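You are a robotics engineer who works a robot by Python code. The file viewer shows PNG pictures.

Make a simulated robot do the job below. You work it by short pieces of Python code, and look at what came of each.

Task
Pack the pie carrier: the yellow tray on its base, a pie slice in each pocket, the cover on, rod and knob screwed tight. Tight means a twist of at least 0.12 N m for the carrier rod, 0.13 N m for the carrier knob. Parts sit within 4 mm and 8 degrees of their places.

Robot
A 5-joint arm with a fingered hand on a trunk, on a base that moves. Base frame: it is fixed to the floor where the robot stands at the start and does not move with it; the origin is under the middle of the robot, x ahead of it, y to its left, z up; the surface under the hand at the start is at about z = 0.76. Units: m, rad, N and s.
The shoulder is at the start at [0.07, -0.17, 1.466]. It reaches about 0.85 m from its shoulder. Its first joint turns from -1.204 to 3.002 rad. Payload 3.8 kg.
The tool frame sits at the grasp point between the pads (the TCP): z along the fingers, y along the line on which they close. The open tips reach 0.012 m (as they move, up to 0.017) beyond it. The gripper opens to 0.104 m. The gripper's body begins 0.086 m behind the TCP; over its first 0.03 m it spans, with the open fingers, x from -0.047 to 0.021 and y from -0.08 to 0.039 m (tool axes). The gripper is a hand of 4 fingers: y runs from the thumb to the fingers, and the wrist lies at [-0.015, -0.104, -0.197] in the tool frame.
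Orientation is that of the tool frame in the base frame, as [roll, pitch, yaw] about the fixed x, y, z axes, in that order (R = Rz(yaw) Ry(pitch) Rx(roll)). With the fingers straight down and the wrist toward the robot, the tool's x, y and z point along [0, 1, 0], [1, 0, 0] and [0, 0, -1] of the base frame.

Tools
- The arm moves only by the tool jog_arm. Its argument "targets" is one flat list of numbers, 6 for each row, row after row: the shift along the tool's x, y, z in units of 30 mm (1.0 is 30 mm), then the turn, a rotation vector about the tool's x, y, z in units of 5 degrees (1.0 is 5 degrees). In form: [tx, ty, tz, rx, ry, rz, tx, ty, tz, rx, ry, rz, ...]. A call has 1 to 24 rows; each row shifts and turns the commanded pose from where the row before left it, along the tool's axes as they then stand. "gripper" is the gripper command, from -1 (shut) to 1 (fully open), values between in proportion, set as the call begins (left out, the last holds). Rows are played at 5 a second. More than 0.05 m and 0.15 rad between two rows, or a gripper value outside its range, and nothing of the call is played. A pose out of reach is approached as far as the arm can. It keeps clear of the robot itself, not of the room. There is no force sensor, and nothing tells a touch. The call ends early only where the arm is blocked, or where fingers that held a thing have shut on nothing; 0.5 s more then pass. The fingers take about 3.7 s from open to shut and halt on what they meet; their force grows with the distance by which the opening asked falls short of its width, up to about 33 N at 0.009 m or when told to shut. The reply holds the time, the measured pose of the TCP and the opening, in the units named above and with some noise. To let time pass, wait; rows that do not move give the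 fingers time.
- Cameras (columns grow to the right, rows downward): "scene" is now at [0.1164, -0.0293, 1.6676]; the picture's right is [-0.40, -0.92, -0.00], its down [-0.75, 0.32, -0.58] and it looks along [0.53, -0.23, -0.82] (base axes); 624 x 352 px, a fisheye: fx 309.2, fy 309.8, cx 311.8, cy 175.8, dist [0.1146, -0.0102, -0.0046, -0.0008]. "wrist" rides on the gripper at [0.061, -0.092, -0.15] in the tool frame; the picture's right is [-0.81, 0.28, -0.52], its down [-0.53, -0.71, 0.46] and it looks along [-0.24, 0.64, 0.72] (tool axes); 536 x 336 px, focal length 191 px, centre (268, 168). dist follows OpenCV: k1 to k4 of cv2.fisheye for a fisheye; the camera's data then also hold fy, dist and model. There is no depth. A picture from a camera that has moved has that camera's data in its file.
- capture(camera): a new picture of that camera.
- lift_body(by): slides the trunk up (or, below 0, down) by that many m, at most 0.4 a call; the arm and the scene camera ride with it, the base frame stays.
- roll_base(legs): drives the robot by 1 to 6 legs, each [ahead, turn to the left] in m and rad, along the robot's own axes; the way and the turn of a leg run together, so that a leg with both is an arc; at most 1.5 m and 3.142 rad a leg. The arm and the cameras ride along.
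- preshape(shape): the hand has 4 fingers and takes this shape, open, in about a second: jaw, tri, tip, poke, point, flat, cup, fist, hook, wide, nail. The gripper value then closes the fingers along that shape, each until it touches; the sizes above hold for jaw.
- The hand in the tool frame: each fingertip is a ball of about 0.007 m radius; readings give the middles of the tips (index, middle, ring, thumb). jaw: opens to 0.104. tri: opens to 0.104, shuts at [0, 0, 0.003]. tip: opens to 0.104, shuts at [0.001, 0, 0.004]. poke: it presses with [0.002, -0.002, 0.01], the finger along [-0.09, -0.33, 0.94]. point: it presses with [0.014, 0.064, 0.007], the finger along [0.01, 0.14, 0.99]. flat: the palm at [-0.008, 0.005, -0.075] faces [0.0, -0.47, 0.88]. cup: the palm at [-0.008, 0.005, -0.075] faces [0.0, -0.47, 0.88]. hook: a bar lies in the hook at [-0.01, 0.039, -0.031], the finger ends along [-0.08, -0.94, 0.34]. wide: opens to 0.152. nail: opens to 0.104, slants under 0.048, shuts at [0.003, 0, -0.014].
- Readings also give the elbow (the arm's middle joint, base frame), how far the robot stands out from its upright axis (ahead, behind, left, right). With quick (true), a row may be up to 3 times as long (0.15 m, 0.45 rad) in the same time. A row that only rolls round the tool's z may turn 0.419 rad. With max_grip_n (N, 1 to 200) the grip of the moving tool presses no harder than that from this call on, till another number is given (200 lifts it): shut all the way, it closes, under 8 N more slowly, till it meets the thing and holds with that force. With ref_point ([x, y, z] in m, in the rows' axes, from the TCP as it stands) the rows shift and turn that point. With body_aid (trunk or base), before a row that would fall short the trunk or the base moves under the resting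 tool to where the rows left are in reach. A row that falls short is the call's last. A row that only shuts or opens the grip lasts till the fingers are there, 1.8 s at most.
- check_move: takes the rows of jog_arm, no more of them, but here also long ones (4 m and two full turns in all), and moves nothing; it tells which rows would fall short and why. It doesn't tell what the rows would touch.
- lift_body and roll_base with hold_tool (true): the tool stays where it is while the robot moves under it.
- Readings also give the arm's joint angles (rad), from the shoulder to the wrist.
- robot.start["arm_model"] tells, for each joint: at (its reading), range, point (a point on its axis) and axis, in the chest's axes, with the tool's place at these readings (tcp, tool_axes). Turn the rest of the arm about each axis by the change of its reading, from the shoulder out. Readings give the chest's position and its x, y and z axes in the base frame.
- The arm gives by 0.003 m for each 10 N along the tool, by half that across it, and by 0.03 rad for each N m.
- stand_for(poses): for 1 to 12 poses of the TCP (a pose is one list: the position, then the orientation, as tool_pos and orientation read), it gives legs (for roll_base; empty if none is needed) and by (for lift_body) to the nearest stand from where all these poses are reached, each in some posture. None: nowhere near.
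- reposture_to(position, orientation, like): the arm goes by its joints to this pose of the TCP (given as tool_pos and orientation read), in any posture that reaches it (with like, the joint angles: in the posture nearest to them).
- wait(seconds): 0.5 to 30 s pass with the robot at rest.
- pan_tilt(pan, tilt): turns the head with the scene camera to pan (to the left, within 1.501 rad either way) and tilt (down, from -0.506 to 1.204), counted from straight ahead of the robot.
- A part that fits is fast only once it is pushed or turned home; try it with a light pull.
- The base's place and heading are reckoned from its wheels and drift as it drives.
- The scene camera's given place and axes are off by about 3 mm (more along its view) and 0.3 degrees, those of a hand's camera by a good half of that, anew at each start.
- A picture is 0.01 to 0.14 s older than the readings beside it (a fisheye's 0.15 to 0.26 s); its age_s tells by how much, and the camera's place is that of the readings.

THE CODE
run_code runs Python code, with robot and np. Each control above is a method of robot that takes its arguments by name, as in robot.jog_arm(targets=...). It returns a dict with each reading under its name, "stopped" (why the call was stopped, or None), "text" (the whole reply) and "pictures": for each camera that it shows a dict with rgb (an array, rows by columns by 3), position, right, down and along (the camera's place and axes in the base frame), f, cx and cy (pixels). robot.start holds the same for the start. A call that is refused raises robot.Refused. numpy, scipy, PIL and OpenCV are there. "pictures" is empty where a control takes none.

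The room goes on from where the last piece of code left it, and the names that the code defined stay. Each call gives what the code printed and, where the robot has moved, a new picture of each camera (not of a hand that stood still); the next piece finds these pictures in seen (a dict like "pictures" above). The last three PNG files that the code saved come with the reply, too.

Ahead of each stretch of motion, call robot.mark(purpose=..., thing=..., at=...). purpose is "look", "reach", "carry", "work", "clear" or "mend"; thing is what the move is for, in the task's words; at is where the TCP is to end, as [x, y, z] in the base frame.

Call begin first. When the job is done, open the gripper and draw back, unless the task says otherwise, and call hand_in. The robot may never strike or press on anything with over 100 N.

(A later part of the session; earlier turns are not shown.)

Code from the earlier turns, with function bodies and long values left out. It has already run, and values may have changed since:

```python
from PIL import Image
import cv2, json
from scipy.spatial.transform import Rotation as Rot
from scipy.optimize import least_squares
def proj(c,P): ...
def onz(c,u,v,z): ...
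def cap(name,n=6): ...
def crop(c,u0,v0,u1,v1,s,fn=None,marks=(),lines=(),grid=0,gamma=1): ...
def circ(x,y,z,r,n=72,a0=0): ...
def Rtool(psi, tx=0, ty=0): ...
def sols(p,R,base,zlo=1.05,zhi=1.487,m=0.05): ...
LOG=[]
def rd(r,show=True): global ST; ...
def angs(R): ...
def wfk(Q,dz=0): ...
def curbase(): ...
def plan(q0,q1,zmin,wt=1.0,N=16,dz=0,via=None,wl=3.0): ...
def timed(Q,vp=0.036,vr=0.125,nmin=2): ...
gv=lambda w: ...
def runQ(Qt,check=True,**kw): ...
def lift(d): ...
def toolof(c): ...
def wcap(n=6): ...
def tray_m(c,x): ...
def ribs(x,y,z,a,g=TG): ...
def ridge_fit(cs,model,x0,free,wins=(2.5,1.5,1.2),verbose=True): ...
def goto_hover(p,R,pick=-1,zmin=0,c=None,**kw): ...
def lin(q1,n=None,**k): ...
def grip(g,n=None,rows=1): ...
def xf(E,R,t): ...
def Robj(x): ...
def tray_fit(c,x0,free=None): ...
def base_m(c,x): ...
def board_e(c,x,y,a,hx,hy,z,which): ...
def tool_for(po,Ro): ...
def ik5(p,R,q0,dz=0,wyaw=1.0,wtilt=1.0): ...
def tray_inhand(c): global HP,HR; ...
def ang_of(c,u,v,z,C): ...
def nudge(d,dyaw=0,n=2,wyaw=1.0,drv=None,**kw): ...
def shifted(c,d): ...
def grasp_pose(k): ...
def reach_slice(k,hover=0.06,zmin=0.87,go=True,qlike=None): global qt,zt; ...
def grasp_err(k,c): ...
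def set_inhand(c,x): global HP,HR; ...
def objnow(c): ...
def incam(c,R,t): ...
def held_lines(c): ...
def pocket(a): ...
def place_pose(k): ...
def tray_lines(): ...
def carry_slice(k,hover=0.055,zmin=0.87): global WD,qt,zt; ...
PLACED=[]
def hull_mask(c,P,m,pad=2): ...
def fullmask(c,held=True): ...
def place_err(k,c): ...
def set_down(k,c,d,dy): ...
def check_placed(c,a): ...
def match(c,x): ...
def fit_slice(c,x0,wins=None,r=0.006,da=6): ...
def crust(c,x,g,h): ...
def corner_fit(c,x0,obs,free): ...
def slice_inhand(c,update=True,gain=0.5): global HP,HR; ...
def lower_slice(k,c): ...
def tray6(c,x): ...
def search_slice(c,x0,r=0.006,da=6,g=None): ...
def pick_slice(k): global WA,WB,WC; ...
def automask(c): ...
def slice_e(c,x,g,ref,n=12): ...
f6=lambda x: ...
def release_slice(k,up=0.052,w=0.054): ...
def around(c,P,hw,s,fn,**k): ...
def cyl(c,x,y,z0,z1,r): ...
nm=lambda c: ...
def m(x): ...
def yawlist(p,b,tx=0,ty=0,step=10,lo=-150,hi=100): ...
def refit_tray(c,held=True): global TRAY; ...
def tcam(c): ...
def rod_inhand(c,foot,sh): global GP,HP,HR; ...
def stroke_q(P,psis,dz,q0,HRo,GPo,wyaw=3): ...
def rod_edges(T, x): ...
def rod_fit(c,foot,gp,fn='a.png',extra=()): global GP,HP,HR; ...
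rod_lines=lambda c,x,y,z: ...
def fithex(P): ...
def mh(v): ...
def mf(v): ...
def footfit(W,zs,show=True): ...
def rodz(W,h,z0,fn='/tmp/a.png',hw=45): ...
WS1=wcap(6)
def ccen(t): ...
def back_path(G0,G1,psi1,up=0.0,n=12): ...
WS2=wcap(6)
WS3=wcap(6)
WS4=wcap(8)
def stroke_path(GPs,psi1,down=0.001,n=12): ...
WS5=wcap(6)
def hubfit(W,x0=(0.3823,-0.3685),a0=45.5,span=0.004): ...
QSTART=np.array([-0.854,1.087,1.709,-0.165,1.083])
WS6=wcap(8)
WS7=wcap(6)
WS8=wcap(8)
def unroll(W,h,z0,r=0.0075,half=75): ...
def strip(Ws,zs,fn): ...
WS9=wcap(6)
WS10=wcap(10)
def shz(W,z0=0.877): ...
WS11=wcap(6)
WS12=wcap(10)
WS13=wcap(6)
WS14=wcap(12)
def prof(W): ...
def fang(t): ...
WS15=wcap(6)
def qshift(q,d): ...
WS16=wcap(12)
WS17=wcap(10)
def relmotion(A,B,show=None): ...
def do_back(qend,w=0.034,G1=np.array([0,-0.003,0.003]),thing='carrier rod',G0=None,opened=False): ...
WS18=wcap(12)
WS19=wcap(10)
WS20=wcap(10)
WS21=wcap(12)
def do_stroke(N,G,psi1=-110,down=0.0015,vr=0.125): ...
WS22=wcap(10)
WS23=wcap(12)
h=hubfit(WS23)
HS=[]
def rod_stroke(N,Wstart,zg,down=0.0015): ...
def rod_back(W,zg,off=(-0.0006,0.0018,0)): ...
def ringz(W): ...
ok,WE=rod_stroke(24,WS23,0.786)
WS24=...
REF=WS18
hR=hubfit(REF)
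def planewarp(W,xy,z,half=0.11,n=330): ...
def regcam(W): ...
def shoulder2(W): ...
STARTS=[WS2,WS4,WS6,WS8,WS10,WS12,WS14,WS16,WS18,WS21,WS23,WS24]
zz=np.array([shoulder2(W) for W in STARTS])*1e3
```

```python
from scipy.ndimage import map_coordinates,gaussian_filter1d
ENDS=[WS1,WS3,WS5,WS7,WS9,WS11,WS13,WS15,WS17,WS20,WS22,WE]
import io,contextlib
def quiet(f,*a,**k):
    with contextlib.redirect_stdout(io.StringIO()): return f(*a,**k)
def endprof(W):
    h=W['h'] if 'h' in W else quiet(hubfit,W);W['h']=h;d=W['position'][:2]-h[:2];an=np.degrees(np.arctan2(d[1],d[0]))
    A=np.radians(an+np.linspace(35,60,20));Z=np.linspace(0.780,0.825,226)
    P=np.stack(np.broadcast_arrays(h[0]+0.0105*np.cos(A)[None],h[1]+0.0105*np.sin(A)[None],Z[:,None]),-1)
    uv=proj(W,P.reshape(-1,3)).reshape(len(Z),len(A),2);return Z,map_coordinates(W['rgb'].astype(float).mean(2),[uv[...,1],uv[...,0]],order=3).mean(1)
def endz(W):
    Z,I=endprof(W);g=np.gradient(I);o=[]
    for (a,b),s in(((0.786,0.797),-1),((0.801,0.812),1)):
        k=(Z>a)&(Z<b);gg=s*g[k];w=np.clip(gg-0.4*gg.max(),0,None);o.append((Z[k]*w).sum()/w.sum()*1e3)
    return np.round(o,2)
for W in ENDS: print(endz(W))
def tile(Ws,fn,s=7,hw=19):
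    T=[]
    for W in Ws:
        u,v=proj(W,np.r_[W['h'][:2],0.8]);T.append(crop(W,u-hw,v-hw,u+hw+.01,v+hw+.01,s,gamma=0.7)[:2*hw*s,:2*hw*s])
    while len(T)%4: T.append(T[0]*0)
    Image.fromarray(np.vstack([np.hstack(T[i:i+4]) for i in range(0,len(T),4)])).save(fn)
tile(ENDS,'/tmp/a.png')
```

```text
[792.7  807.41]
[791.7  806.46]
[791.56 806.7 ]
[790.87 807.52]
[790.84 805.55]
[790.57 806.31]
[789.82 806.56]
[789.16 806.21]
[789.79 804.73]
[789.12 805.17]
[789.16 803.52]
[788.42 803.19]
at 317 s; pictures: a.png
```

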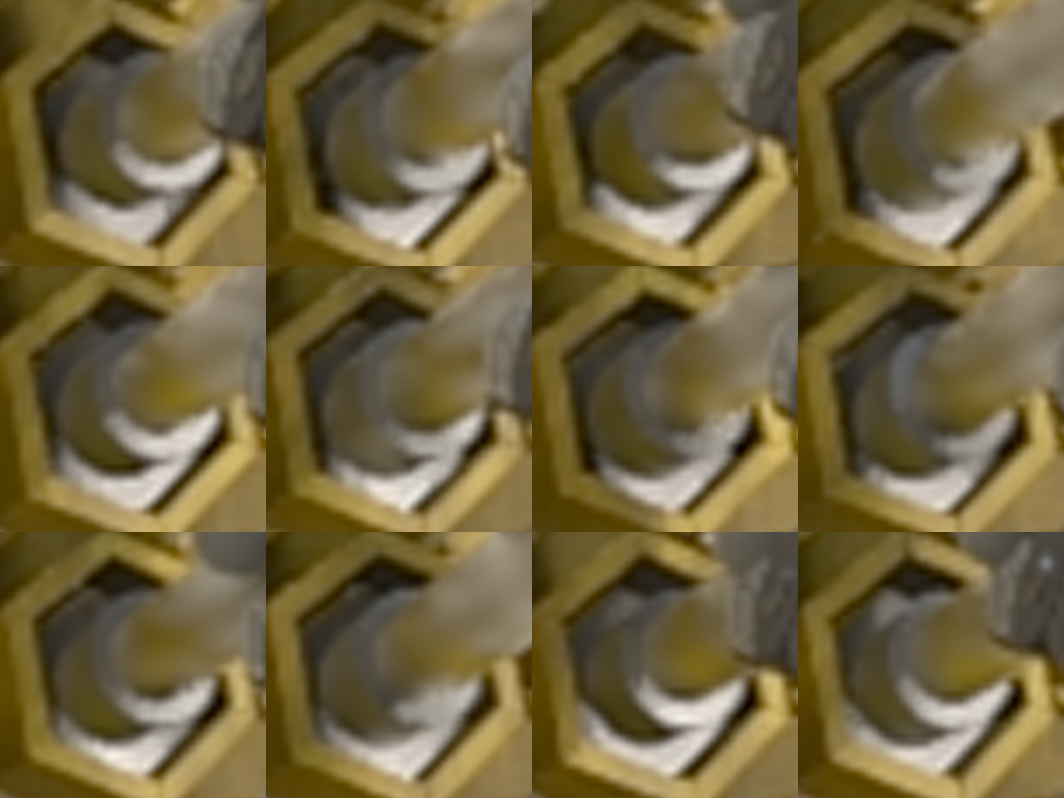

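```python
ok,WE2=rod_stroke(26,WS24,0.7857);ENDS.append(WE2);print(endz(WE2))
```

```text
fit [ 0.3823 -0.3668 46.7928] n 60 med|r| 0.12
t 318.6 stop None | p [ 0.3783 -0.3649  0.8601] psi,tx,ty [14.05 -3.59 -0.98] w 0.0042 | q [-0.852  1.068  1.707 -0.159  1.066] | chest [-0.0001 -0.0002  1.3927] base [-0.0003, -0.0026, 0.257] | fk-p mm [0.3 0.5 0.7]
{"joints allow a turn about the tool's z of": [0.0, 0.0]}
tips [[0.0073, -0.0013, 0.0021], [-0.009, 0.0115, 0.0039], [-0.0247, -0.0069, -0.0612], [0.0004, -0.0123, 0.0017]]
centre [-5.6 -0.9] 12.9
P [ 0.3796 -0.3691  0.8578]
t 322.9 stop None | p [ 0.3854 -0.3706  0.8592] psi,tx,ty [-110.12   -2.38    0.17] w 0.001 | q [-0.175  0.567  1.662 -1.883  2.164] | chest [0.0011 0.0006 1.3918] base [-0.0003, -0.0026, 0.257] | fk-p mm [-0.3  0.9  0.2]
{"joints allow a turn about the tool's z of": [0.0, 0.0]}
q err [ 0.0071 -0.0013 -0.0024 -0.0098 -0.007 ]
(array([ -1.8, 105.5, -62.4]), np.float64(13.8)) (array([-33.1, 111.1, -92.1]), np.float64(-4.7))
tool (cam) [ 0.3841 -0.3717  0.8599] [-110.08   -2.59    0.14]
[[ 0.0058 -0.0063 -0.0002]
 [-0.009   0.012   0.0048]
 [-0.0252 -0.0035 -0.0661]
 [-0.005  -0.0119  0.0015]] (array([-0.0046,  0.0005]), np.float64(0.012366909893676009))
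fit [ 0.3801 -0.3717 44.9883] n 70 med|r| 0.10
fit [ 0.3801 -0.3717  0.7889] n 24 med|r| 0.31
rod in tool [-0.0037  0.0011  0.0039] hub angle 44.98825134068846
[788.39 803.47]
at 323 s; pictures: scene, wrist, a.png, b.png
```

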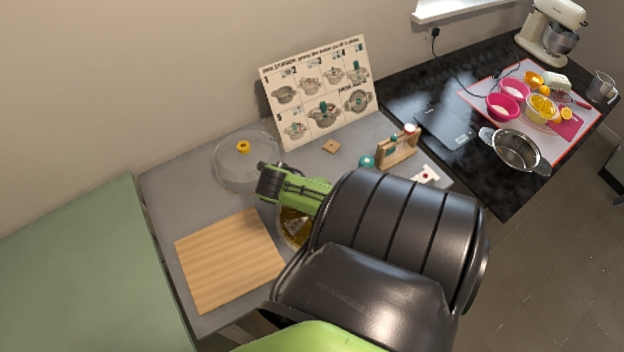

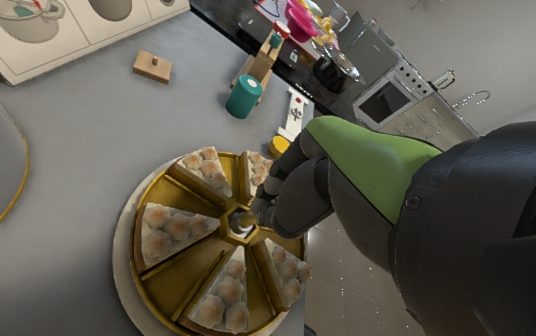

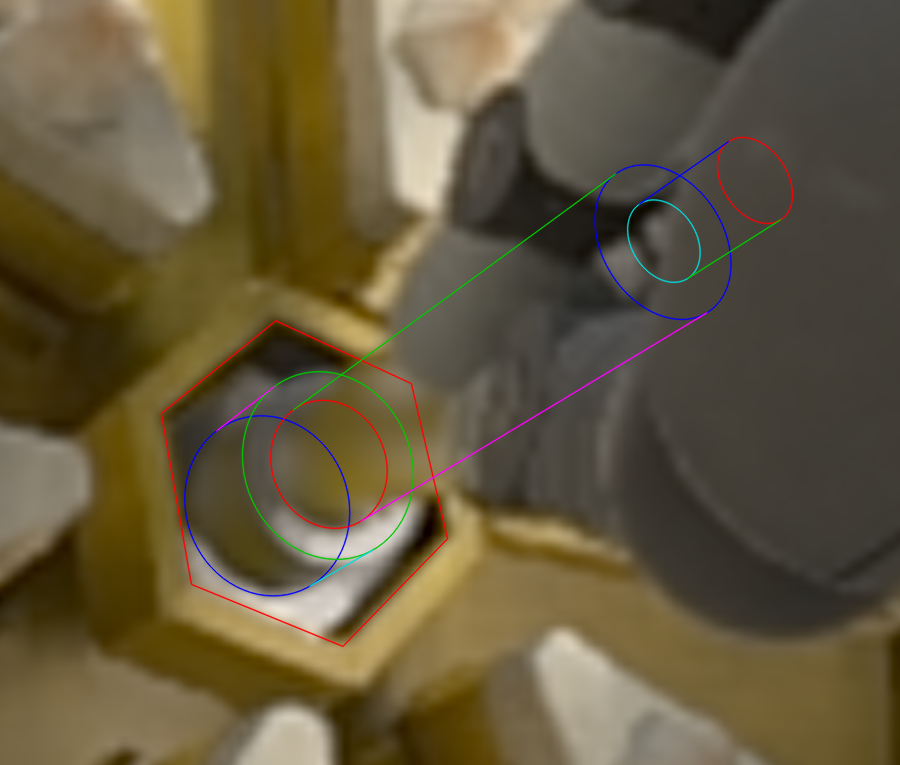

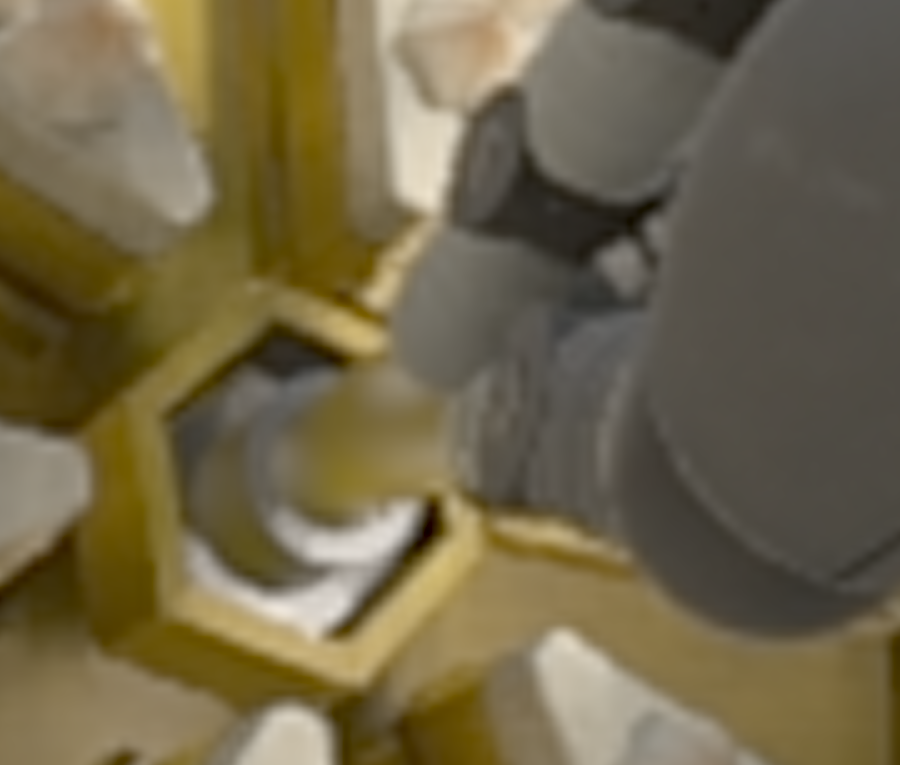

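```python
WS25=rod_back(WE2,0.7857,off=(0.0005,0.001,0));STARTS.append(WS25)
for W in STARTS:
    if 'h' not in W: W['h']=quiet(hubfit,W)
tile(STARTS[-8:],'/tmp/c.png')
```

```text
dev [1.7 1.7 3.4]
t 328.0 stop None | p [ 0.3833 -0.3674  0.8617] psi,tx,ty [14.37 -3.76 -1.38] w 0.0336 | q [-0.846  1.077  1.702 -0.159  1.066] | chest [-0.0002 -0.0005  1.3916] base [-0.0003, -0.0026, 0.257] | fk-p mm [ 0.1 -0.  -0.1]
{"joints allow a turn about the tool's z of": [0.0, 0.0]}
q err [ 0.0053 -0.0065 -0.0088  0.0086 -0.0131]
tool (cam) [ 0.3842 -0.3674  0.8606] [14.45 -3.91 -1.41]
fit [ 0.3813 -0.368  46.0714] n 72 med|r| 0.10
fit [ 0.3813 -0.368   0.7855] n 24 med|r| 0.10
rod in tool [ 0.0003 -0.0032  0.0044]
fit [ 0.3813 -0.368  46.0714] n 72 med|r| 0.10
fit [ 0.3813 -0.368  46.0714] n 72 med|r| 0.10
HEIGHT 0.7855 [0.8725 0.8019] 0.8024
at 328 s; pictures: scene, wrist, a.png, b.png, c.png
```

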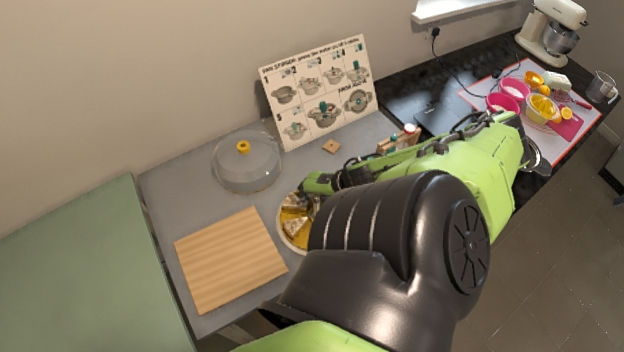

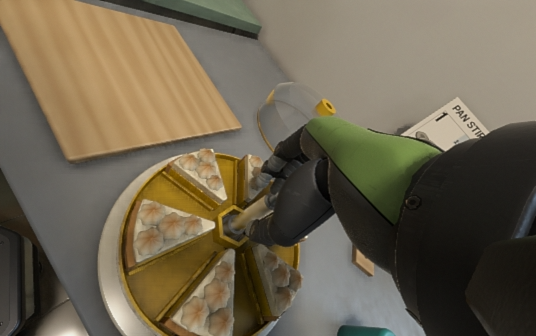

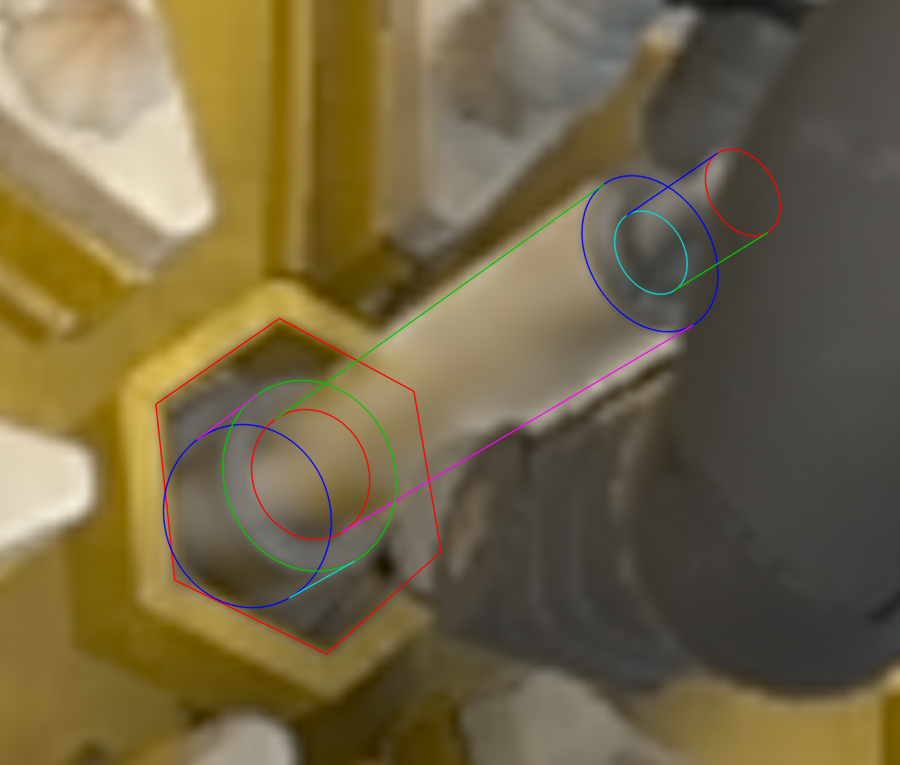

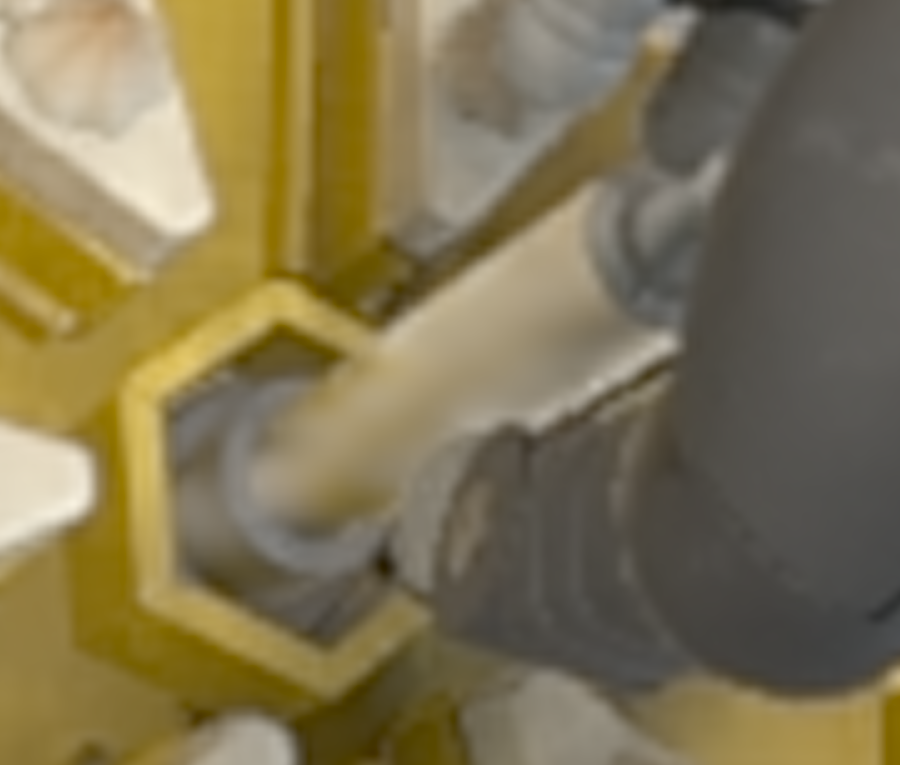

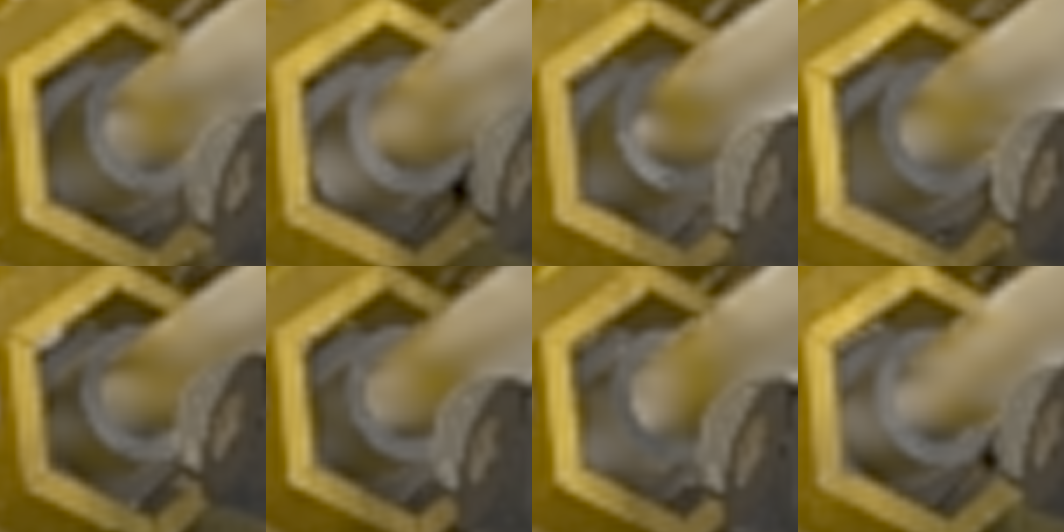

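```python
ok,WE3=rod_stroke(26,WS25,0.7855);ENDS.append(WE3);print(endz(WE3))
```

```text
fit [ 0.3813 -0.368  46.0714] n 72 med|r| 0.10
t 330.1 stop None | p [ 0.3828 -0.3672  0.8615] psi,tx,ty [14.25 -3.7  -1.38] w 0.0017 | q [-0.846  1.077  1.702 -0.157  1.068] | chest [0.0003 0.0001 1.3912] base [-0.0003, -0.0026, 0.257] | fk-p mm [ 1.1  0.6 -0. ]
{"joints allow a turn about the tool's z of": [0.0, 0.0]}
tips [[0.0094, 0.0031, 0.0041], [-0.0085, 0.0048, 0.0047], [-0.0249, -0.0072, -0.0604], [0.0007, -0.0156, 0.0029]]
centre [-0.3 -3.8] 11.9
P [ 0.3802 -0.3678  0.8582]
t 334.5 stop None | p [ 0.3768 -0.377   0.8604] psi,tx,ty [-109.38   -3.01    0.23] w 0.0 | q [-0.201  0.578  1.681 -1.88   2.168] | chest [ 0.0004 -0.0029  1.3919] base [-0.0004, -0.0026, 0.257] | fk-p mm [ 0.9  0.5 -0.6]
{"joints allow a turn about the tool's z of": [0.0, 0.0]}
q err [-0.0015  0.0049 -0.004   0.0009 -0.013 ]
(array([ 35.4, 133.8, -85.3]), np.float64(28.0)) (array([ -26.7,  111.4, -146.7]), np.float64(-20.7))
tool (cam) [ 0.3776 -0.3788  0.8599] [-109.3    -3.16    0.18]
[[ 0.0055 -0.0069  0.0006]
 [-0.0097  0.0098  0.0045]
 [-0.0252 -0.0037 -0.065 ]
 [-0.0154 -0.0081 -0.0006]] (array([-0.0053, -0.0015]), np.float64(0.012090008951028313))
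fit [ 0.3804 -0.3716 37.6623] n 41 med|r| 0.17
fit [ 0.3804 -0.3716  0.7908] n 18 med|r| 0.14
rod in tool [ 0.0003 -0.0079  0.0035] hub angle 37.662285486930465
code129:14: RuntimeWarning: invalid value encountered in scalar divide
  k=(Z>a)&(Z<b);gg=s*g[k];w=np.clip(gg-0.4*gg.max(),0,None);o.append((Z[k]*w).sum()/w.sum()*1e3)
[   nan 801.62]
at 335 s; pictures: scene, wrist, a.png, b.png
```

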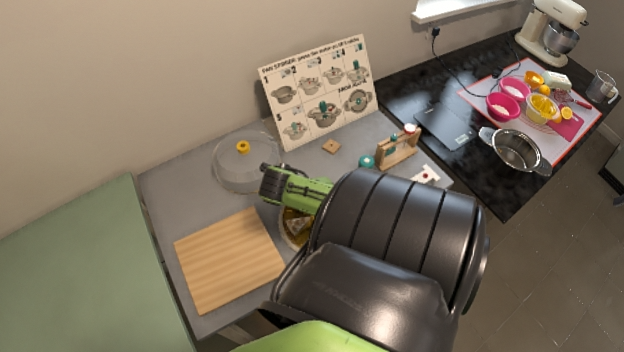

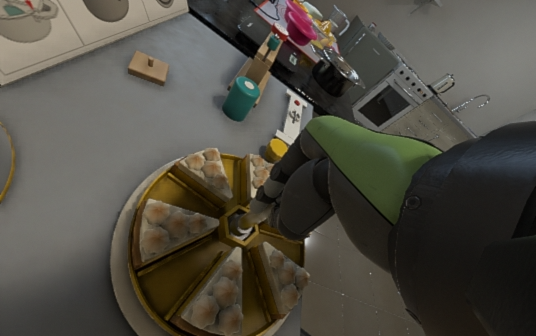

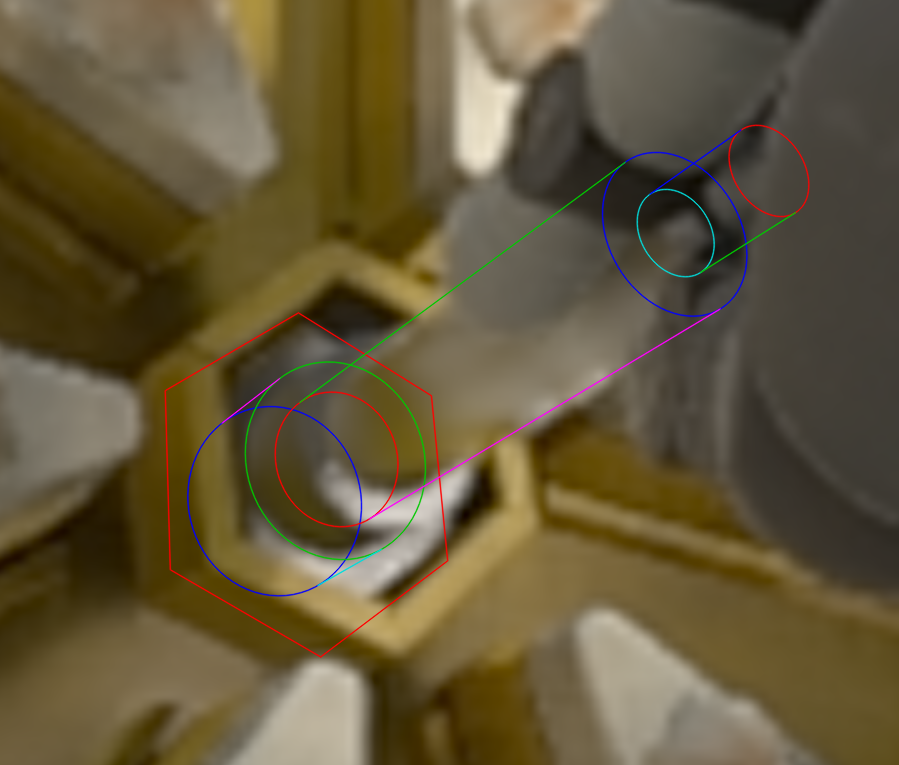

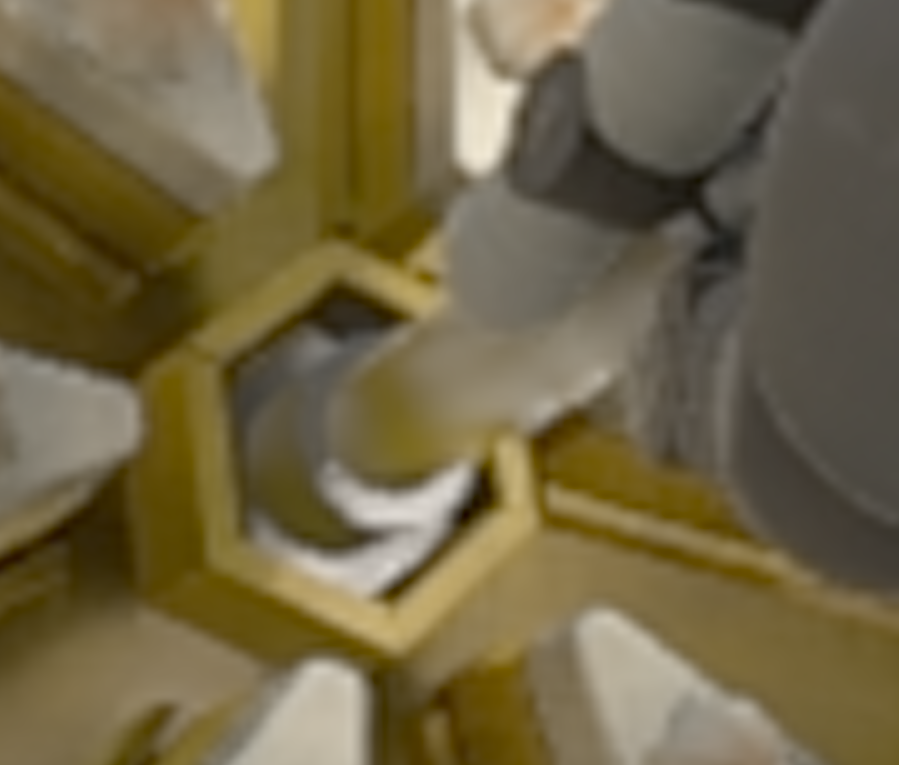

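```python
h=hubfit(WE3,x0=(0.376,-0.377),span=0.007);WE3['h']=h;f=rodz(WE3,h,0.788);print(endz(WE3))
g=WE3['tR'].T@(np.r_[h[:2],0.856]-WE3['tp']);WE3['g']=g;print(g)
print(PLACED)
def polar(W,z=0.821,r0=0.035,r1=0.1):
    h=W['h'];A=np.radians(np.arange(0,360,0.25));Rr=np.linspace(r0,r1,40)
    P=np.stack(np.broadcast_arrays(h[0]+Rr[:,None]*np.cos(A)[None],h[1]+Rr[:,None]*np.sin(A)[None],z),-1)
    uv=proj(W,P.reshape(-1,3)).reshape(40,len(A),2).astype(np.float32);return cv2.remap(W['rgb'].astype(np.float32),uv[...,0],uv[...,1],cv2.INTER_LINEAR)
def spin(Wa,Wb,span=30):
    a,b=polar(Wa)[...,2],polar(Wb)[...,2];d=Wa['position'][:2]-Wa['h'][:2];an=np.degrees(np.arctan2(d[1],d[0]))
    k=np.round((an+np.arange(-130,60,0.25))*4).astype(int)%1440
    sc=[np.corrcoef(a[:,k].ravel(),b[:,(k+s)%1440].ravel())[0,1] for s in range(-span*4,span*4+1)];i=int(np.argmax(sc));return (i-span*4)/4,round(sc[i],3)
print([spin(WS1,W) for W in ENDS])
```

```text
fit [ 0.3739 -0.377  42.1901] n 77 med|r| 0.11
fit [ 0.3739 -0.377   0.7885] n 22 med|r| 0.25
[788.58 802.8 ]
[-0.004  -0.0007  0.0039]
[-43, 137, -163, 17, 77, -103]
[(0.0, np.float64(1.0)), (0.0, np.float64(0.975)), (0.25, np.float64(0.983)), (0.25, np.float64(0.971)), (0.0, np.float64(0.989)), (-0.25, np.float64(0.981)), (0.0, np.float64(0.963)), (0.25, np.float64(0.965)), (0.0, np.float64(0.98)), (-0.5, np.float64(0.971)), (0.0, np.float64(0.992)), (0.0, np.float64(0.978)), (0.0, np.float64(0.988)), (-2.25, np.float64(0.982))]
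at 335 s; pictures: a.png, b.png
```

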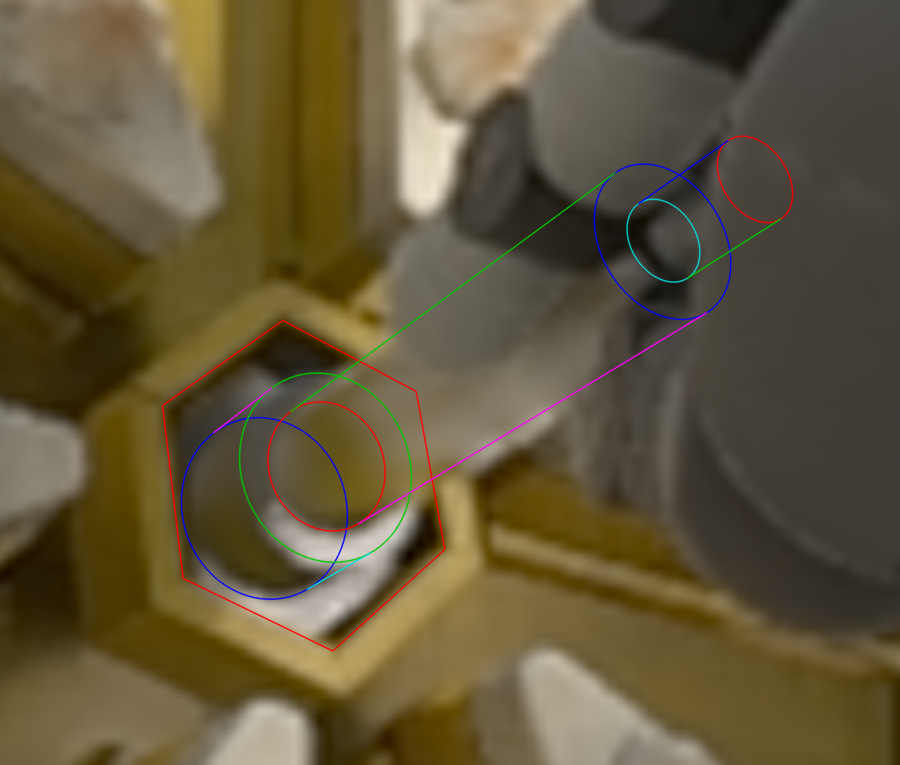

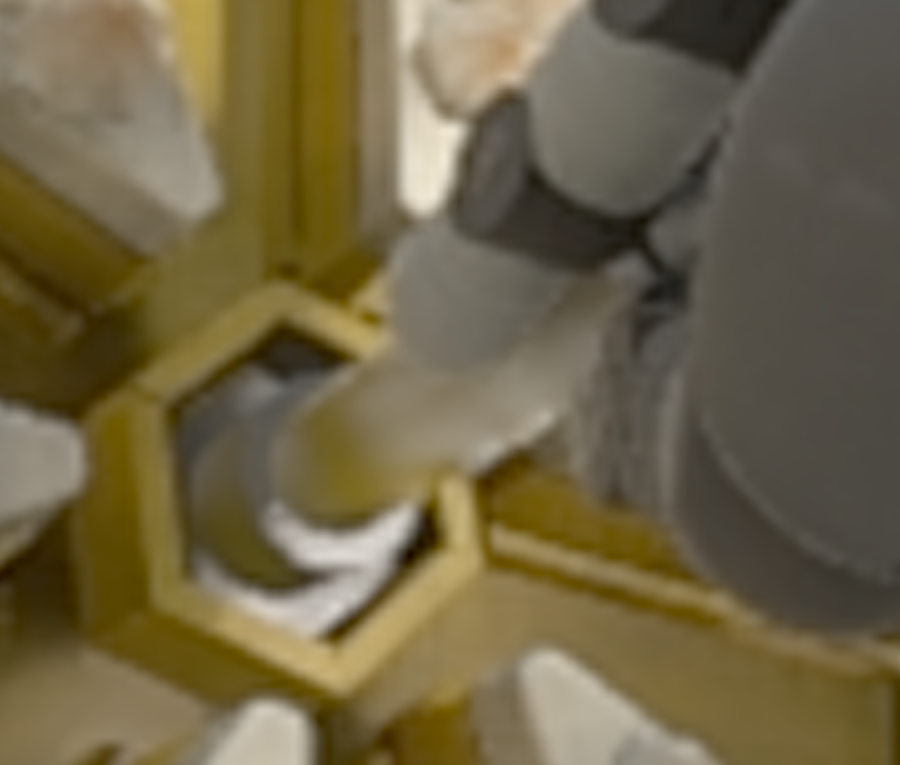

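```python
robot.mark(purpose='clear',thing='carrier rod',at=[0.377,-0.377,0.915])
grip(gv(0.045))
WB=wcap(10);relmotion(WE3,WB)
h=hubfit(WB,x0=(0.374,-0.377),span=0.005);WB['h']=h;print(endz(WB),spin(WS1,WB));f=rodz(WB,h,0.788)
print(WB['tR'].T@(np.r_[h[:2],0.856]-WB['tp']))
```

```text
t 336.2 stop None | p [ 0.3781 -0.3733  0.8585] psi,tx,ty [-109.98   -2.78    0.75] w 0.0459 | q [-0.204  0.576  1.686 -1.878  2.183] | chest [-0.0003  0.0002  1.392 ] base [-0.0003, -0.0026, 0.257] | fk-p mm [-0.5  0.5  2.1]
{"joints allow a turn about the tool's z of": [0.0, 0.0]}
tips [[0.0084, 0.0299, 0.0037], [-0.0097, 0.0309, 0.0031], [-0.0252, -0.0066, -0.0555], [-0.001, -0.0298, 0.0032]]
tool (cam) [ 0.3779 -0.3734  0.8599] [-109.87   -2.86    0.87]
n 381 rot deg [-0.05  -0.663 -0.477] tcp shift mm [-0.54  3.41  0.63] med 0.124
fit [ 0.3751 -0.3748 40.8091] n 60 med|r| 0.20
[788.37 803.66] (-2.25, np.float64(0.966))
fit [ 0.3751 -0.3748  0.7885] n 18 med|r| 0.16
[-0.0022  0.002   0.004 ]
at 336 s; pictures: scene, wrist, a.png, b.png
```

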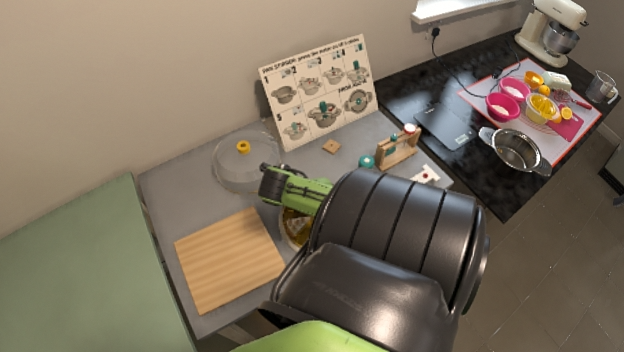

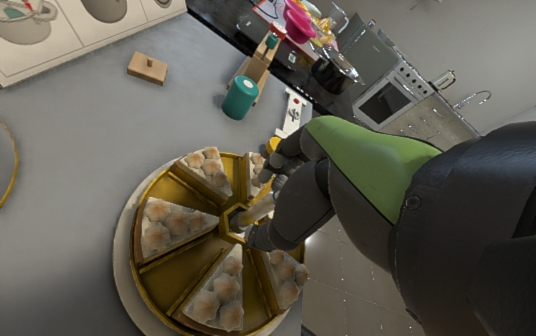

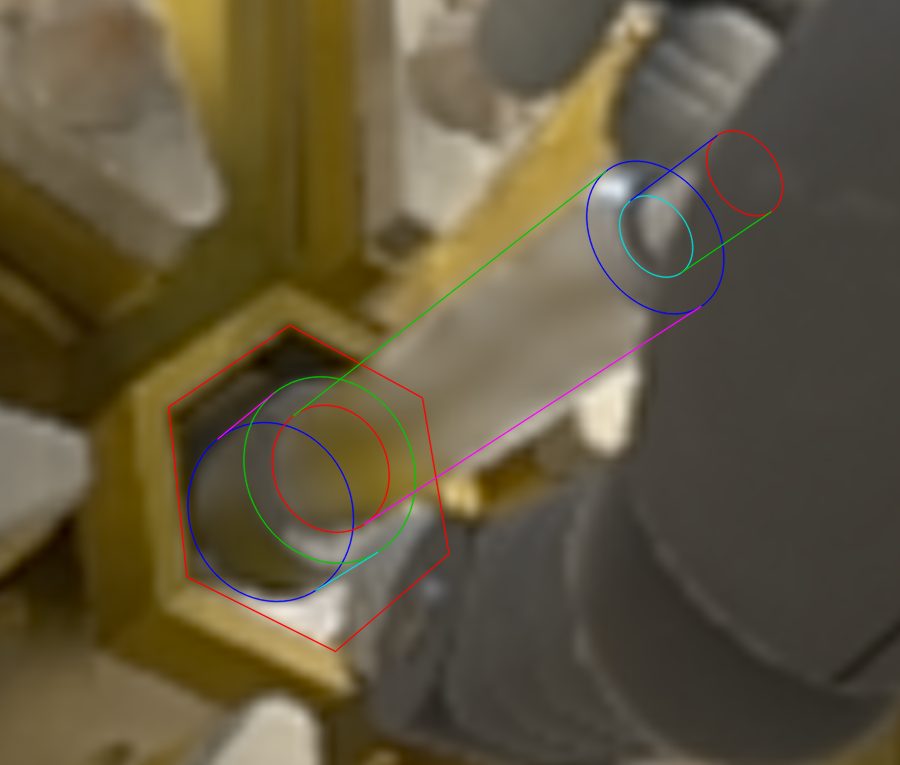

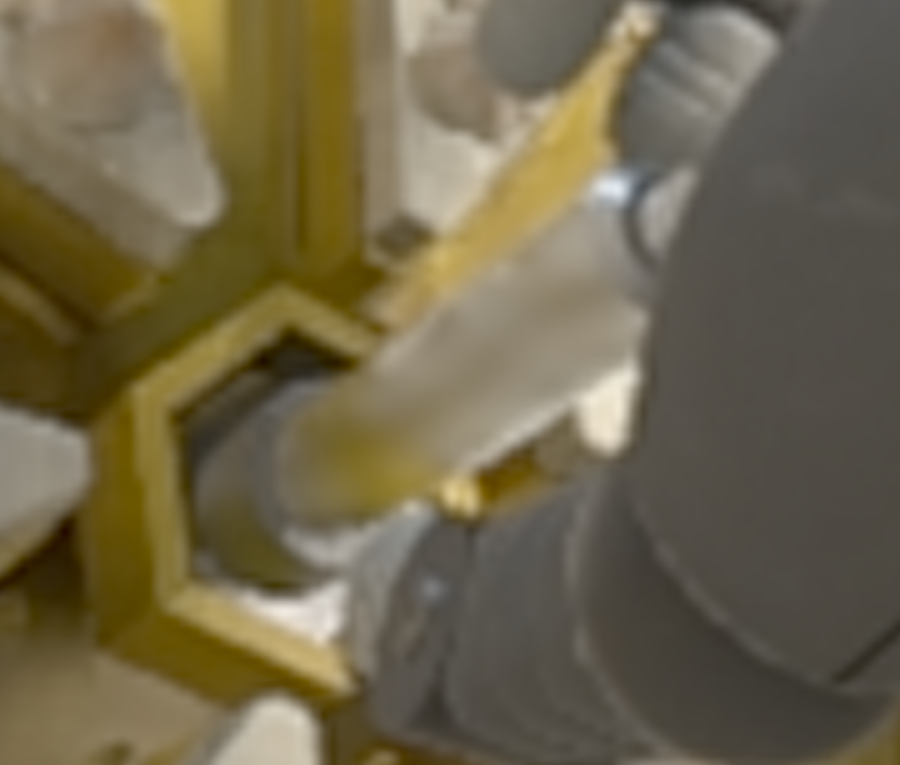

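```python
SC=cap('scene',6)
COV=np.array([0.692,-0.364])
def cov_lines(c,x,y,z): return cyl(c,x,y,z+0.0885,z+0.1085,0.020)+[circ(x,y,z+0.1085,0.0085),circ(x,y,z,0.114),circ(x,y,z+0.006,0.114)]
u,v=proj(SC,np.r_[COV,0.82]);crop(SC,u-50,v-40,u+50,v+45,9,'/tmp/a.png',lines=cov_lines(SC,*COV,0.7595))
crop(WS19,40,0,260,130,4.5,'/tmp/b.png',lines=cov_lines(WS19,*COV,0.7595))
crop(WS19,80,120,420,336,3,'/tmp/c.png',lines=[circ(0.3832,-0.3673,0.773,0.119),circ(0.3832,-0.3673,0.7595,0.119),circ(0.375,-0.375,0.7595,0.125)],gamma=0.8)
for a in (-44,-42,-40,-38,-36,-34,-30): print(a,[(round(z,3),np.round(q,2)) for z,q in sols(np.r_[COV,0.8625],Rtool(a),curbase())])
for z in (0.875,0.94): print(z,yawlist([0.375,-0.375,z],curbase()))
```

```text
-44 [(np.float64(1.326), array([ 0.54,  0.55,  0.93, -1.07,  0.83]))]
-42 [(np.float64(1.347), array([ 0.55,  0.53,  0.84, -0.98,  0.8 ]))]
-40 [(np.float64(1.367), array([ 0.57,  0.52,  0.74, -0.88,  0.77]))]
-38 [(np.float64(1.386), array([ 0.6 ,  0.51,  0.62, -0.77,  0.72]))]
-36 [(np.float64(1.402), array([ 0.66,  0.49,  0.46, -0.65,  0.67]))]
-34 [(np.float64(1.413), array([ 0.75,  0.49,  0.26, -0.51,  0.61]))]
-30 []
0.875 -110:1.46 -100:1.43 -90:1.42 -80:1.41 -70:1.40 -60:1.40 -50:1.40 -40:1.40 -10:1.41 0:1.41 10:1.40 20:1.39 30:1.38 40:1.37 50:1.36
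0.94 -90:1.48 -80:1.47 -70:1.47 -60:1.47 -50:1.46 -40:1.46 -10:1.48 0:1.47 10:1.46 20:1.46 30:1.45 40:1.44 50:1.43
at 336 s; pictures: a.png, b.png, c.png
```

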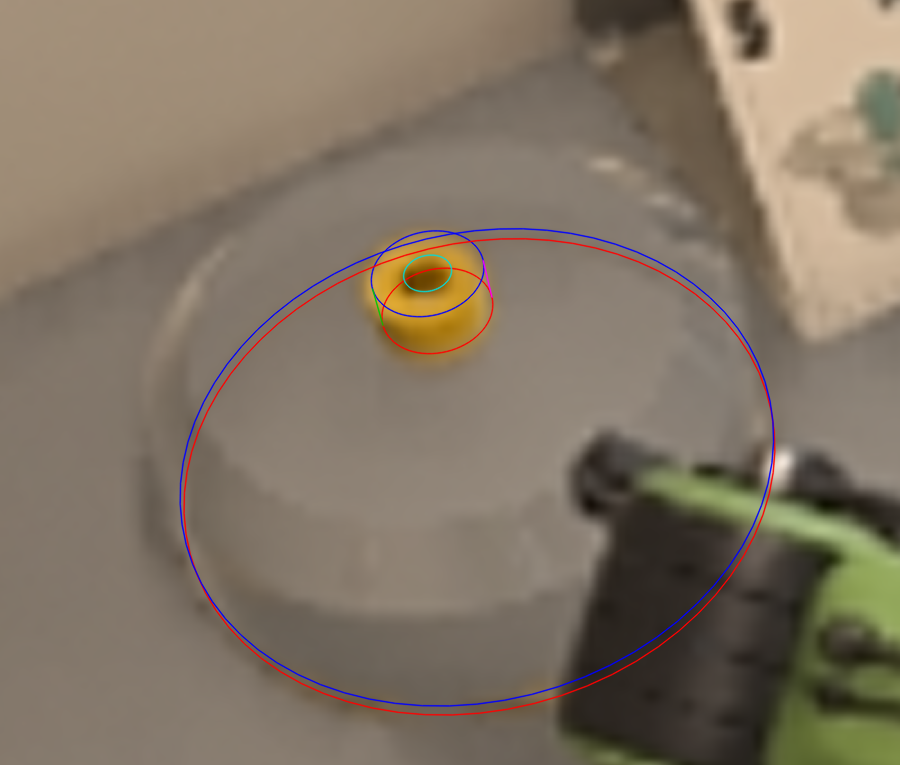

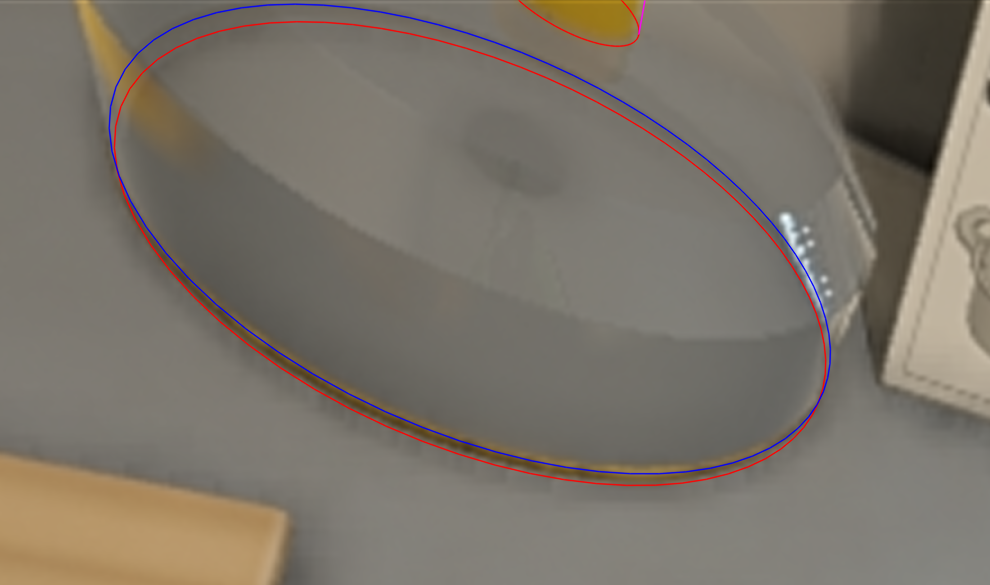

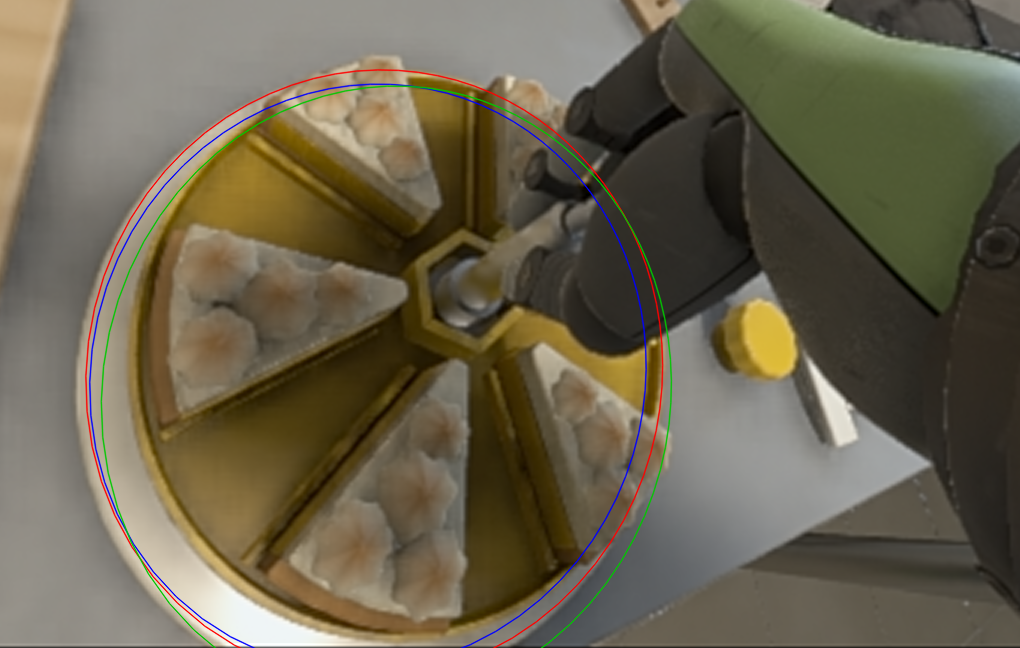

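```python
robot.mark(purpose='clear',thing='carrier rod',at=[0.378,-0.373,0.905])
lift(0.045)
WU=wcap(8)
ZT=float(ST['cp'][2]);print(ZT)
# pre-grasp 50 mm over the grasp, zero lean
best=None
for a in np.arange(-42,-35,0.1):
    for z,q in sols(np.r_[COV,0.8625+0.05],Rtool(a),curbase()):
        if best is None or abs(z-ZT)<best[0]: best=(abs(z-ZT),a,q)
print(best);qc=best[2]
Q=plan(ST['q'],qc,0.925,wt=1.0);Qt=timed(Q);p,R,ps=wfk(Qt)
for pp,RR in zip(p,R): print(np.round(pp,3),np.round(angs(RR),1))
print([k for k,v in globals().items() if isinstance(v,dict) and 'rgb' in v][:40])
```

```text
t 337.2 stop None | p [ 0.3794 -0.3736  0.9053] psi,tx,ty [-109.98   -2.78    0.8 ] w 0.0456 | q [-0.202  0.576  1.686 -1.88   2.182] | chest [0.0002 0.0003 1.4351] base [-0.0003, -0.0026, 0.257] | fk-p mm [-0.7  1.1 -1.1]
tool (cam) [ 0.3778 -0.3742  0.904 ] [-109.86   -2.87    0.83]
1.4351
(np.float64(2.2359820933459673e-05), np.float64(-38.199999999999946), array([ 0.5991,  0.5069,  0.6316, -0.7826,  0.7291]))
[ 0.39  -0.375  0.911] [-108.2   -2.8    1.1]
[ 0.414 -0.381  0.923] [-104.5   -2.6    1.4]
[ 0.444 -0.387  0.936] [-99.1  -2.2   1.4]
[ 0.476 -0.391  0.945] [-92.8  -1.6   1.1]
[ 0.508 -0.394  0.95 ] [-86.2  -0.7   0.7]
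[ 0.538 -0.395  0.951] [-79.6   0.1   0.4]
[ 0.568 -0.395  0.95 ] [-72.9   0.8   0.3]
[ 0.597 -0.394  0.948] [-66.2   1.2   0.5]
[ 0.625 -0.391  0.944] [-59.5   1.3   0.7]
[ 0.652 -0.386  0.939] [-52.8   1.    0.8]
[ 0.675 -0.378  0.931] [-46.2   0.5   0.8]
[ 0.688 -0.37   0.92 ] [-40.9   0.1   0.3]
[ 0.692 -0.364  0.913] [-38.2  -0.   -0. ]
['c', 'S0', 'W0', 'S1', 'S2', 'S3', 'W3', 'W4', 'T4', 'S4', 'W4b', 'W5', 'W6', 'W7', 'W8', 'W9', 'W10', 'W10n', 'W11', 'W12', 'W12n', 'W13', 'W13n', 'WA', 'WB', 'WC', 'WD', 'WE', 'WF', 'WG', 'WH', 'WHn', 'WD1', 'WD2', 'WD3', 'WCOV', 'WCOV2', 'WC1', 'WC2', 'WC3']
at 337 s; pictures: scene, wrist
```

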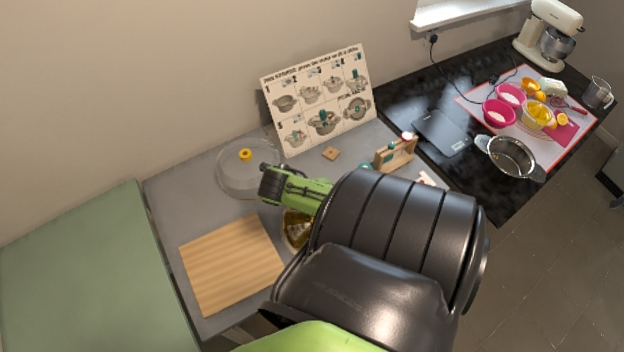

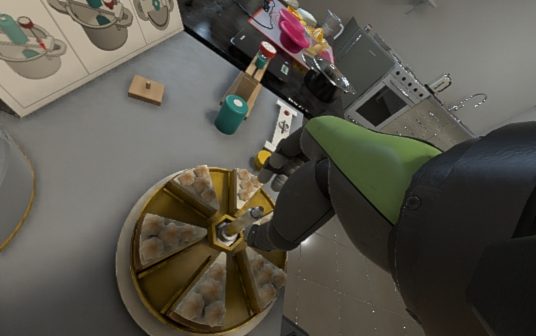

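```python
Q=plan(ST['q'],qc,0.915,wt=1.0,wl=8);Qt=timed(Q);p,R,ps=wfk(Qt);print(np.round(p[:,2],3))
robot.mark(purpose='reach',thing='cover',at=[0.692,-0.364,0.8625])
runQ(Qt,gripper=gv(0.068))
WK1=wcap(8);SC=cap('scene',6)
u,v=proj(WK1,np.r_[COV,0.86]);crop(WK1,u-50,v-40,u+50,v+45,9,'/tmp/a.png',lines=cov_lines(WK1,*COV,0.7595))
crop(WK1,100,120,400,336,3.3,'/tmp/b.png',lines=cov_lines(WK1,*COV,0.7595))
u,v=proj(SC,np.r_[0.375,-0.375,0.81]);crop(SC,u-55,v-50,u+55,v+50,8,'/tmp/c.png')
```

```text
[0.909 0.916 0.92  0.921 0.92  0.919 0.917 0.916 0.915 0.915 0.914 0.913]
t 340.1 stop None | p [ 0.6919 -0.3656  0.9129] psi,tx,ty [-38.26  -0.03  -0.  ] w 0.0659 | q [ 0.602  0.508  0.623 -0.778  0.728] | chest [-0.0001 -0.0001  1.4351] base [-0.0003, -0.0026, 0.257] | fk-p mm [-0.6 -0.3 -1. ]
{"joints allow a turn about the tool's z of": [0.0, 0.0]}
q err [ 0.0029  0.0011 -0.0086  0.0046 -0.0011]
tool (cam) [ 0.6927 -0.3658  0.9122] [-38.25   0.01  -0.09]
at 340 s; pictures: scene, wrist, a.png, b.png, c.png
```

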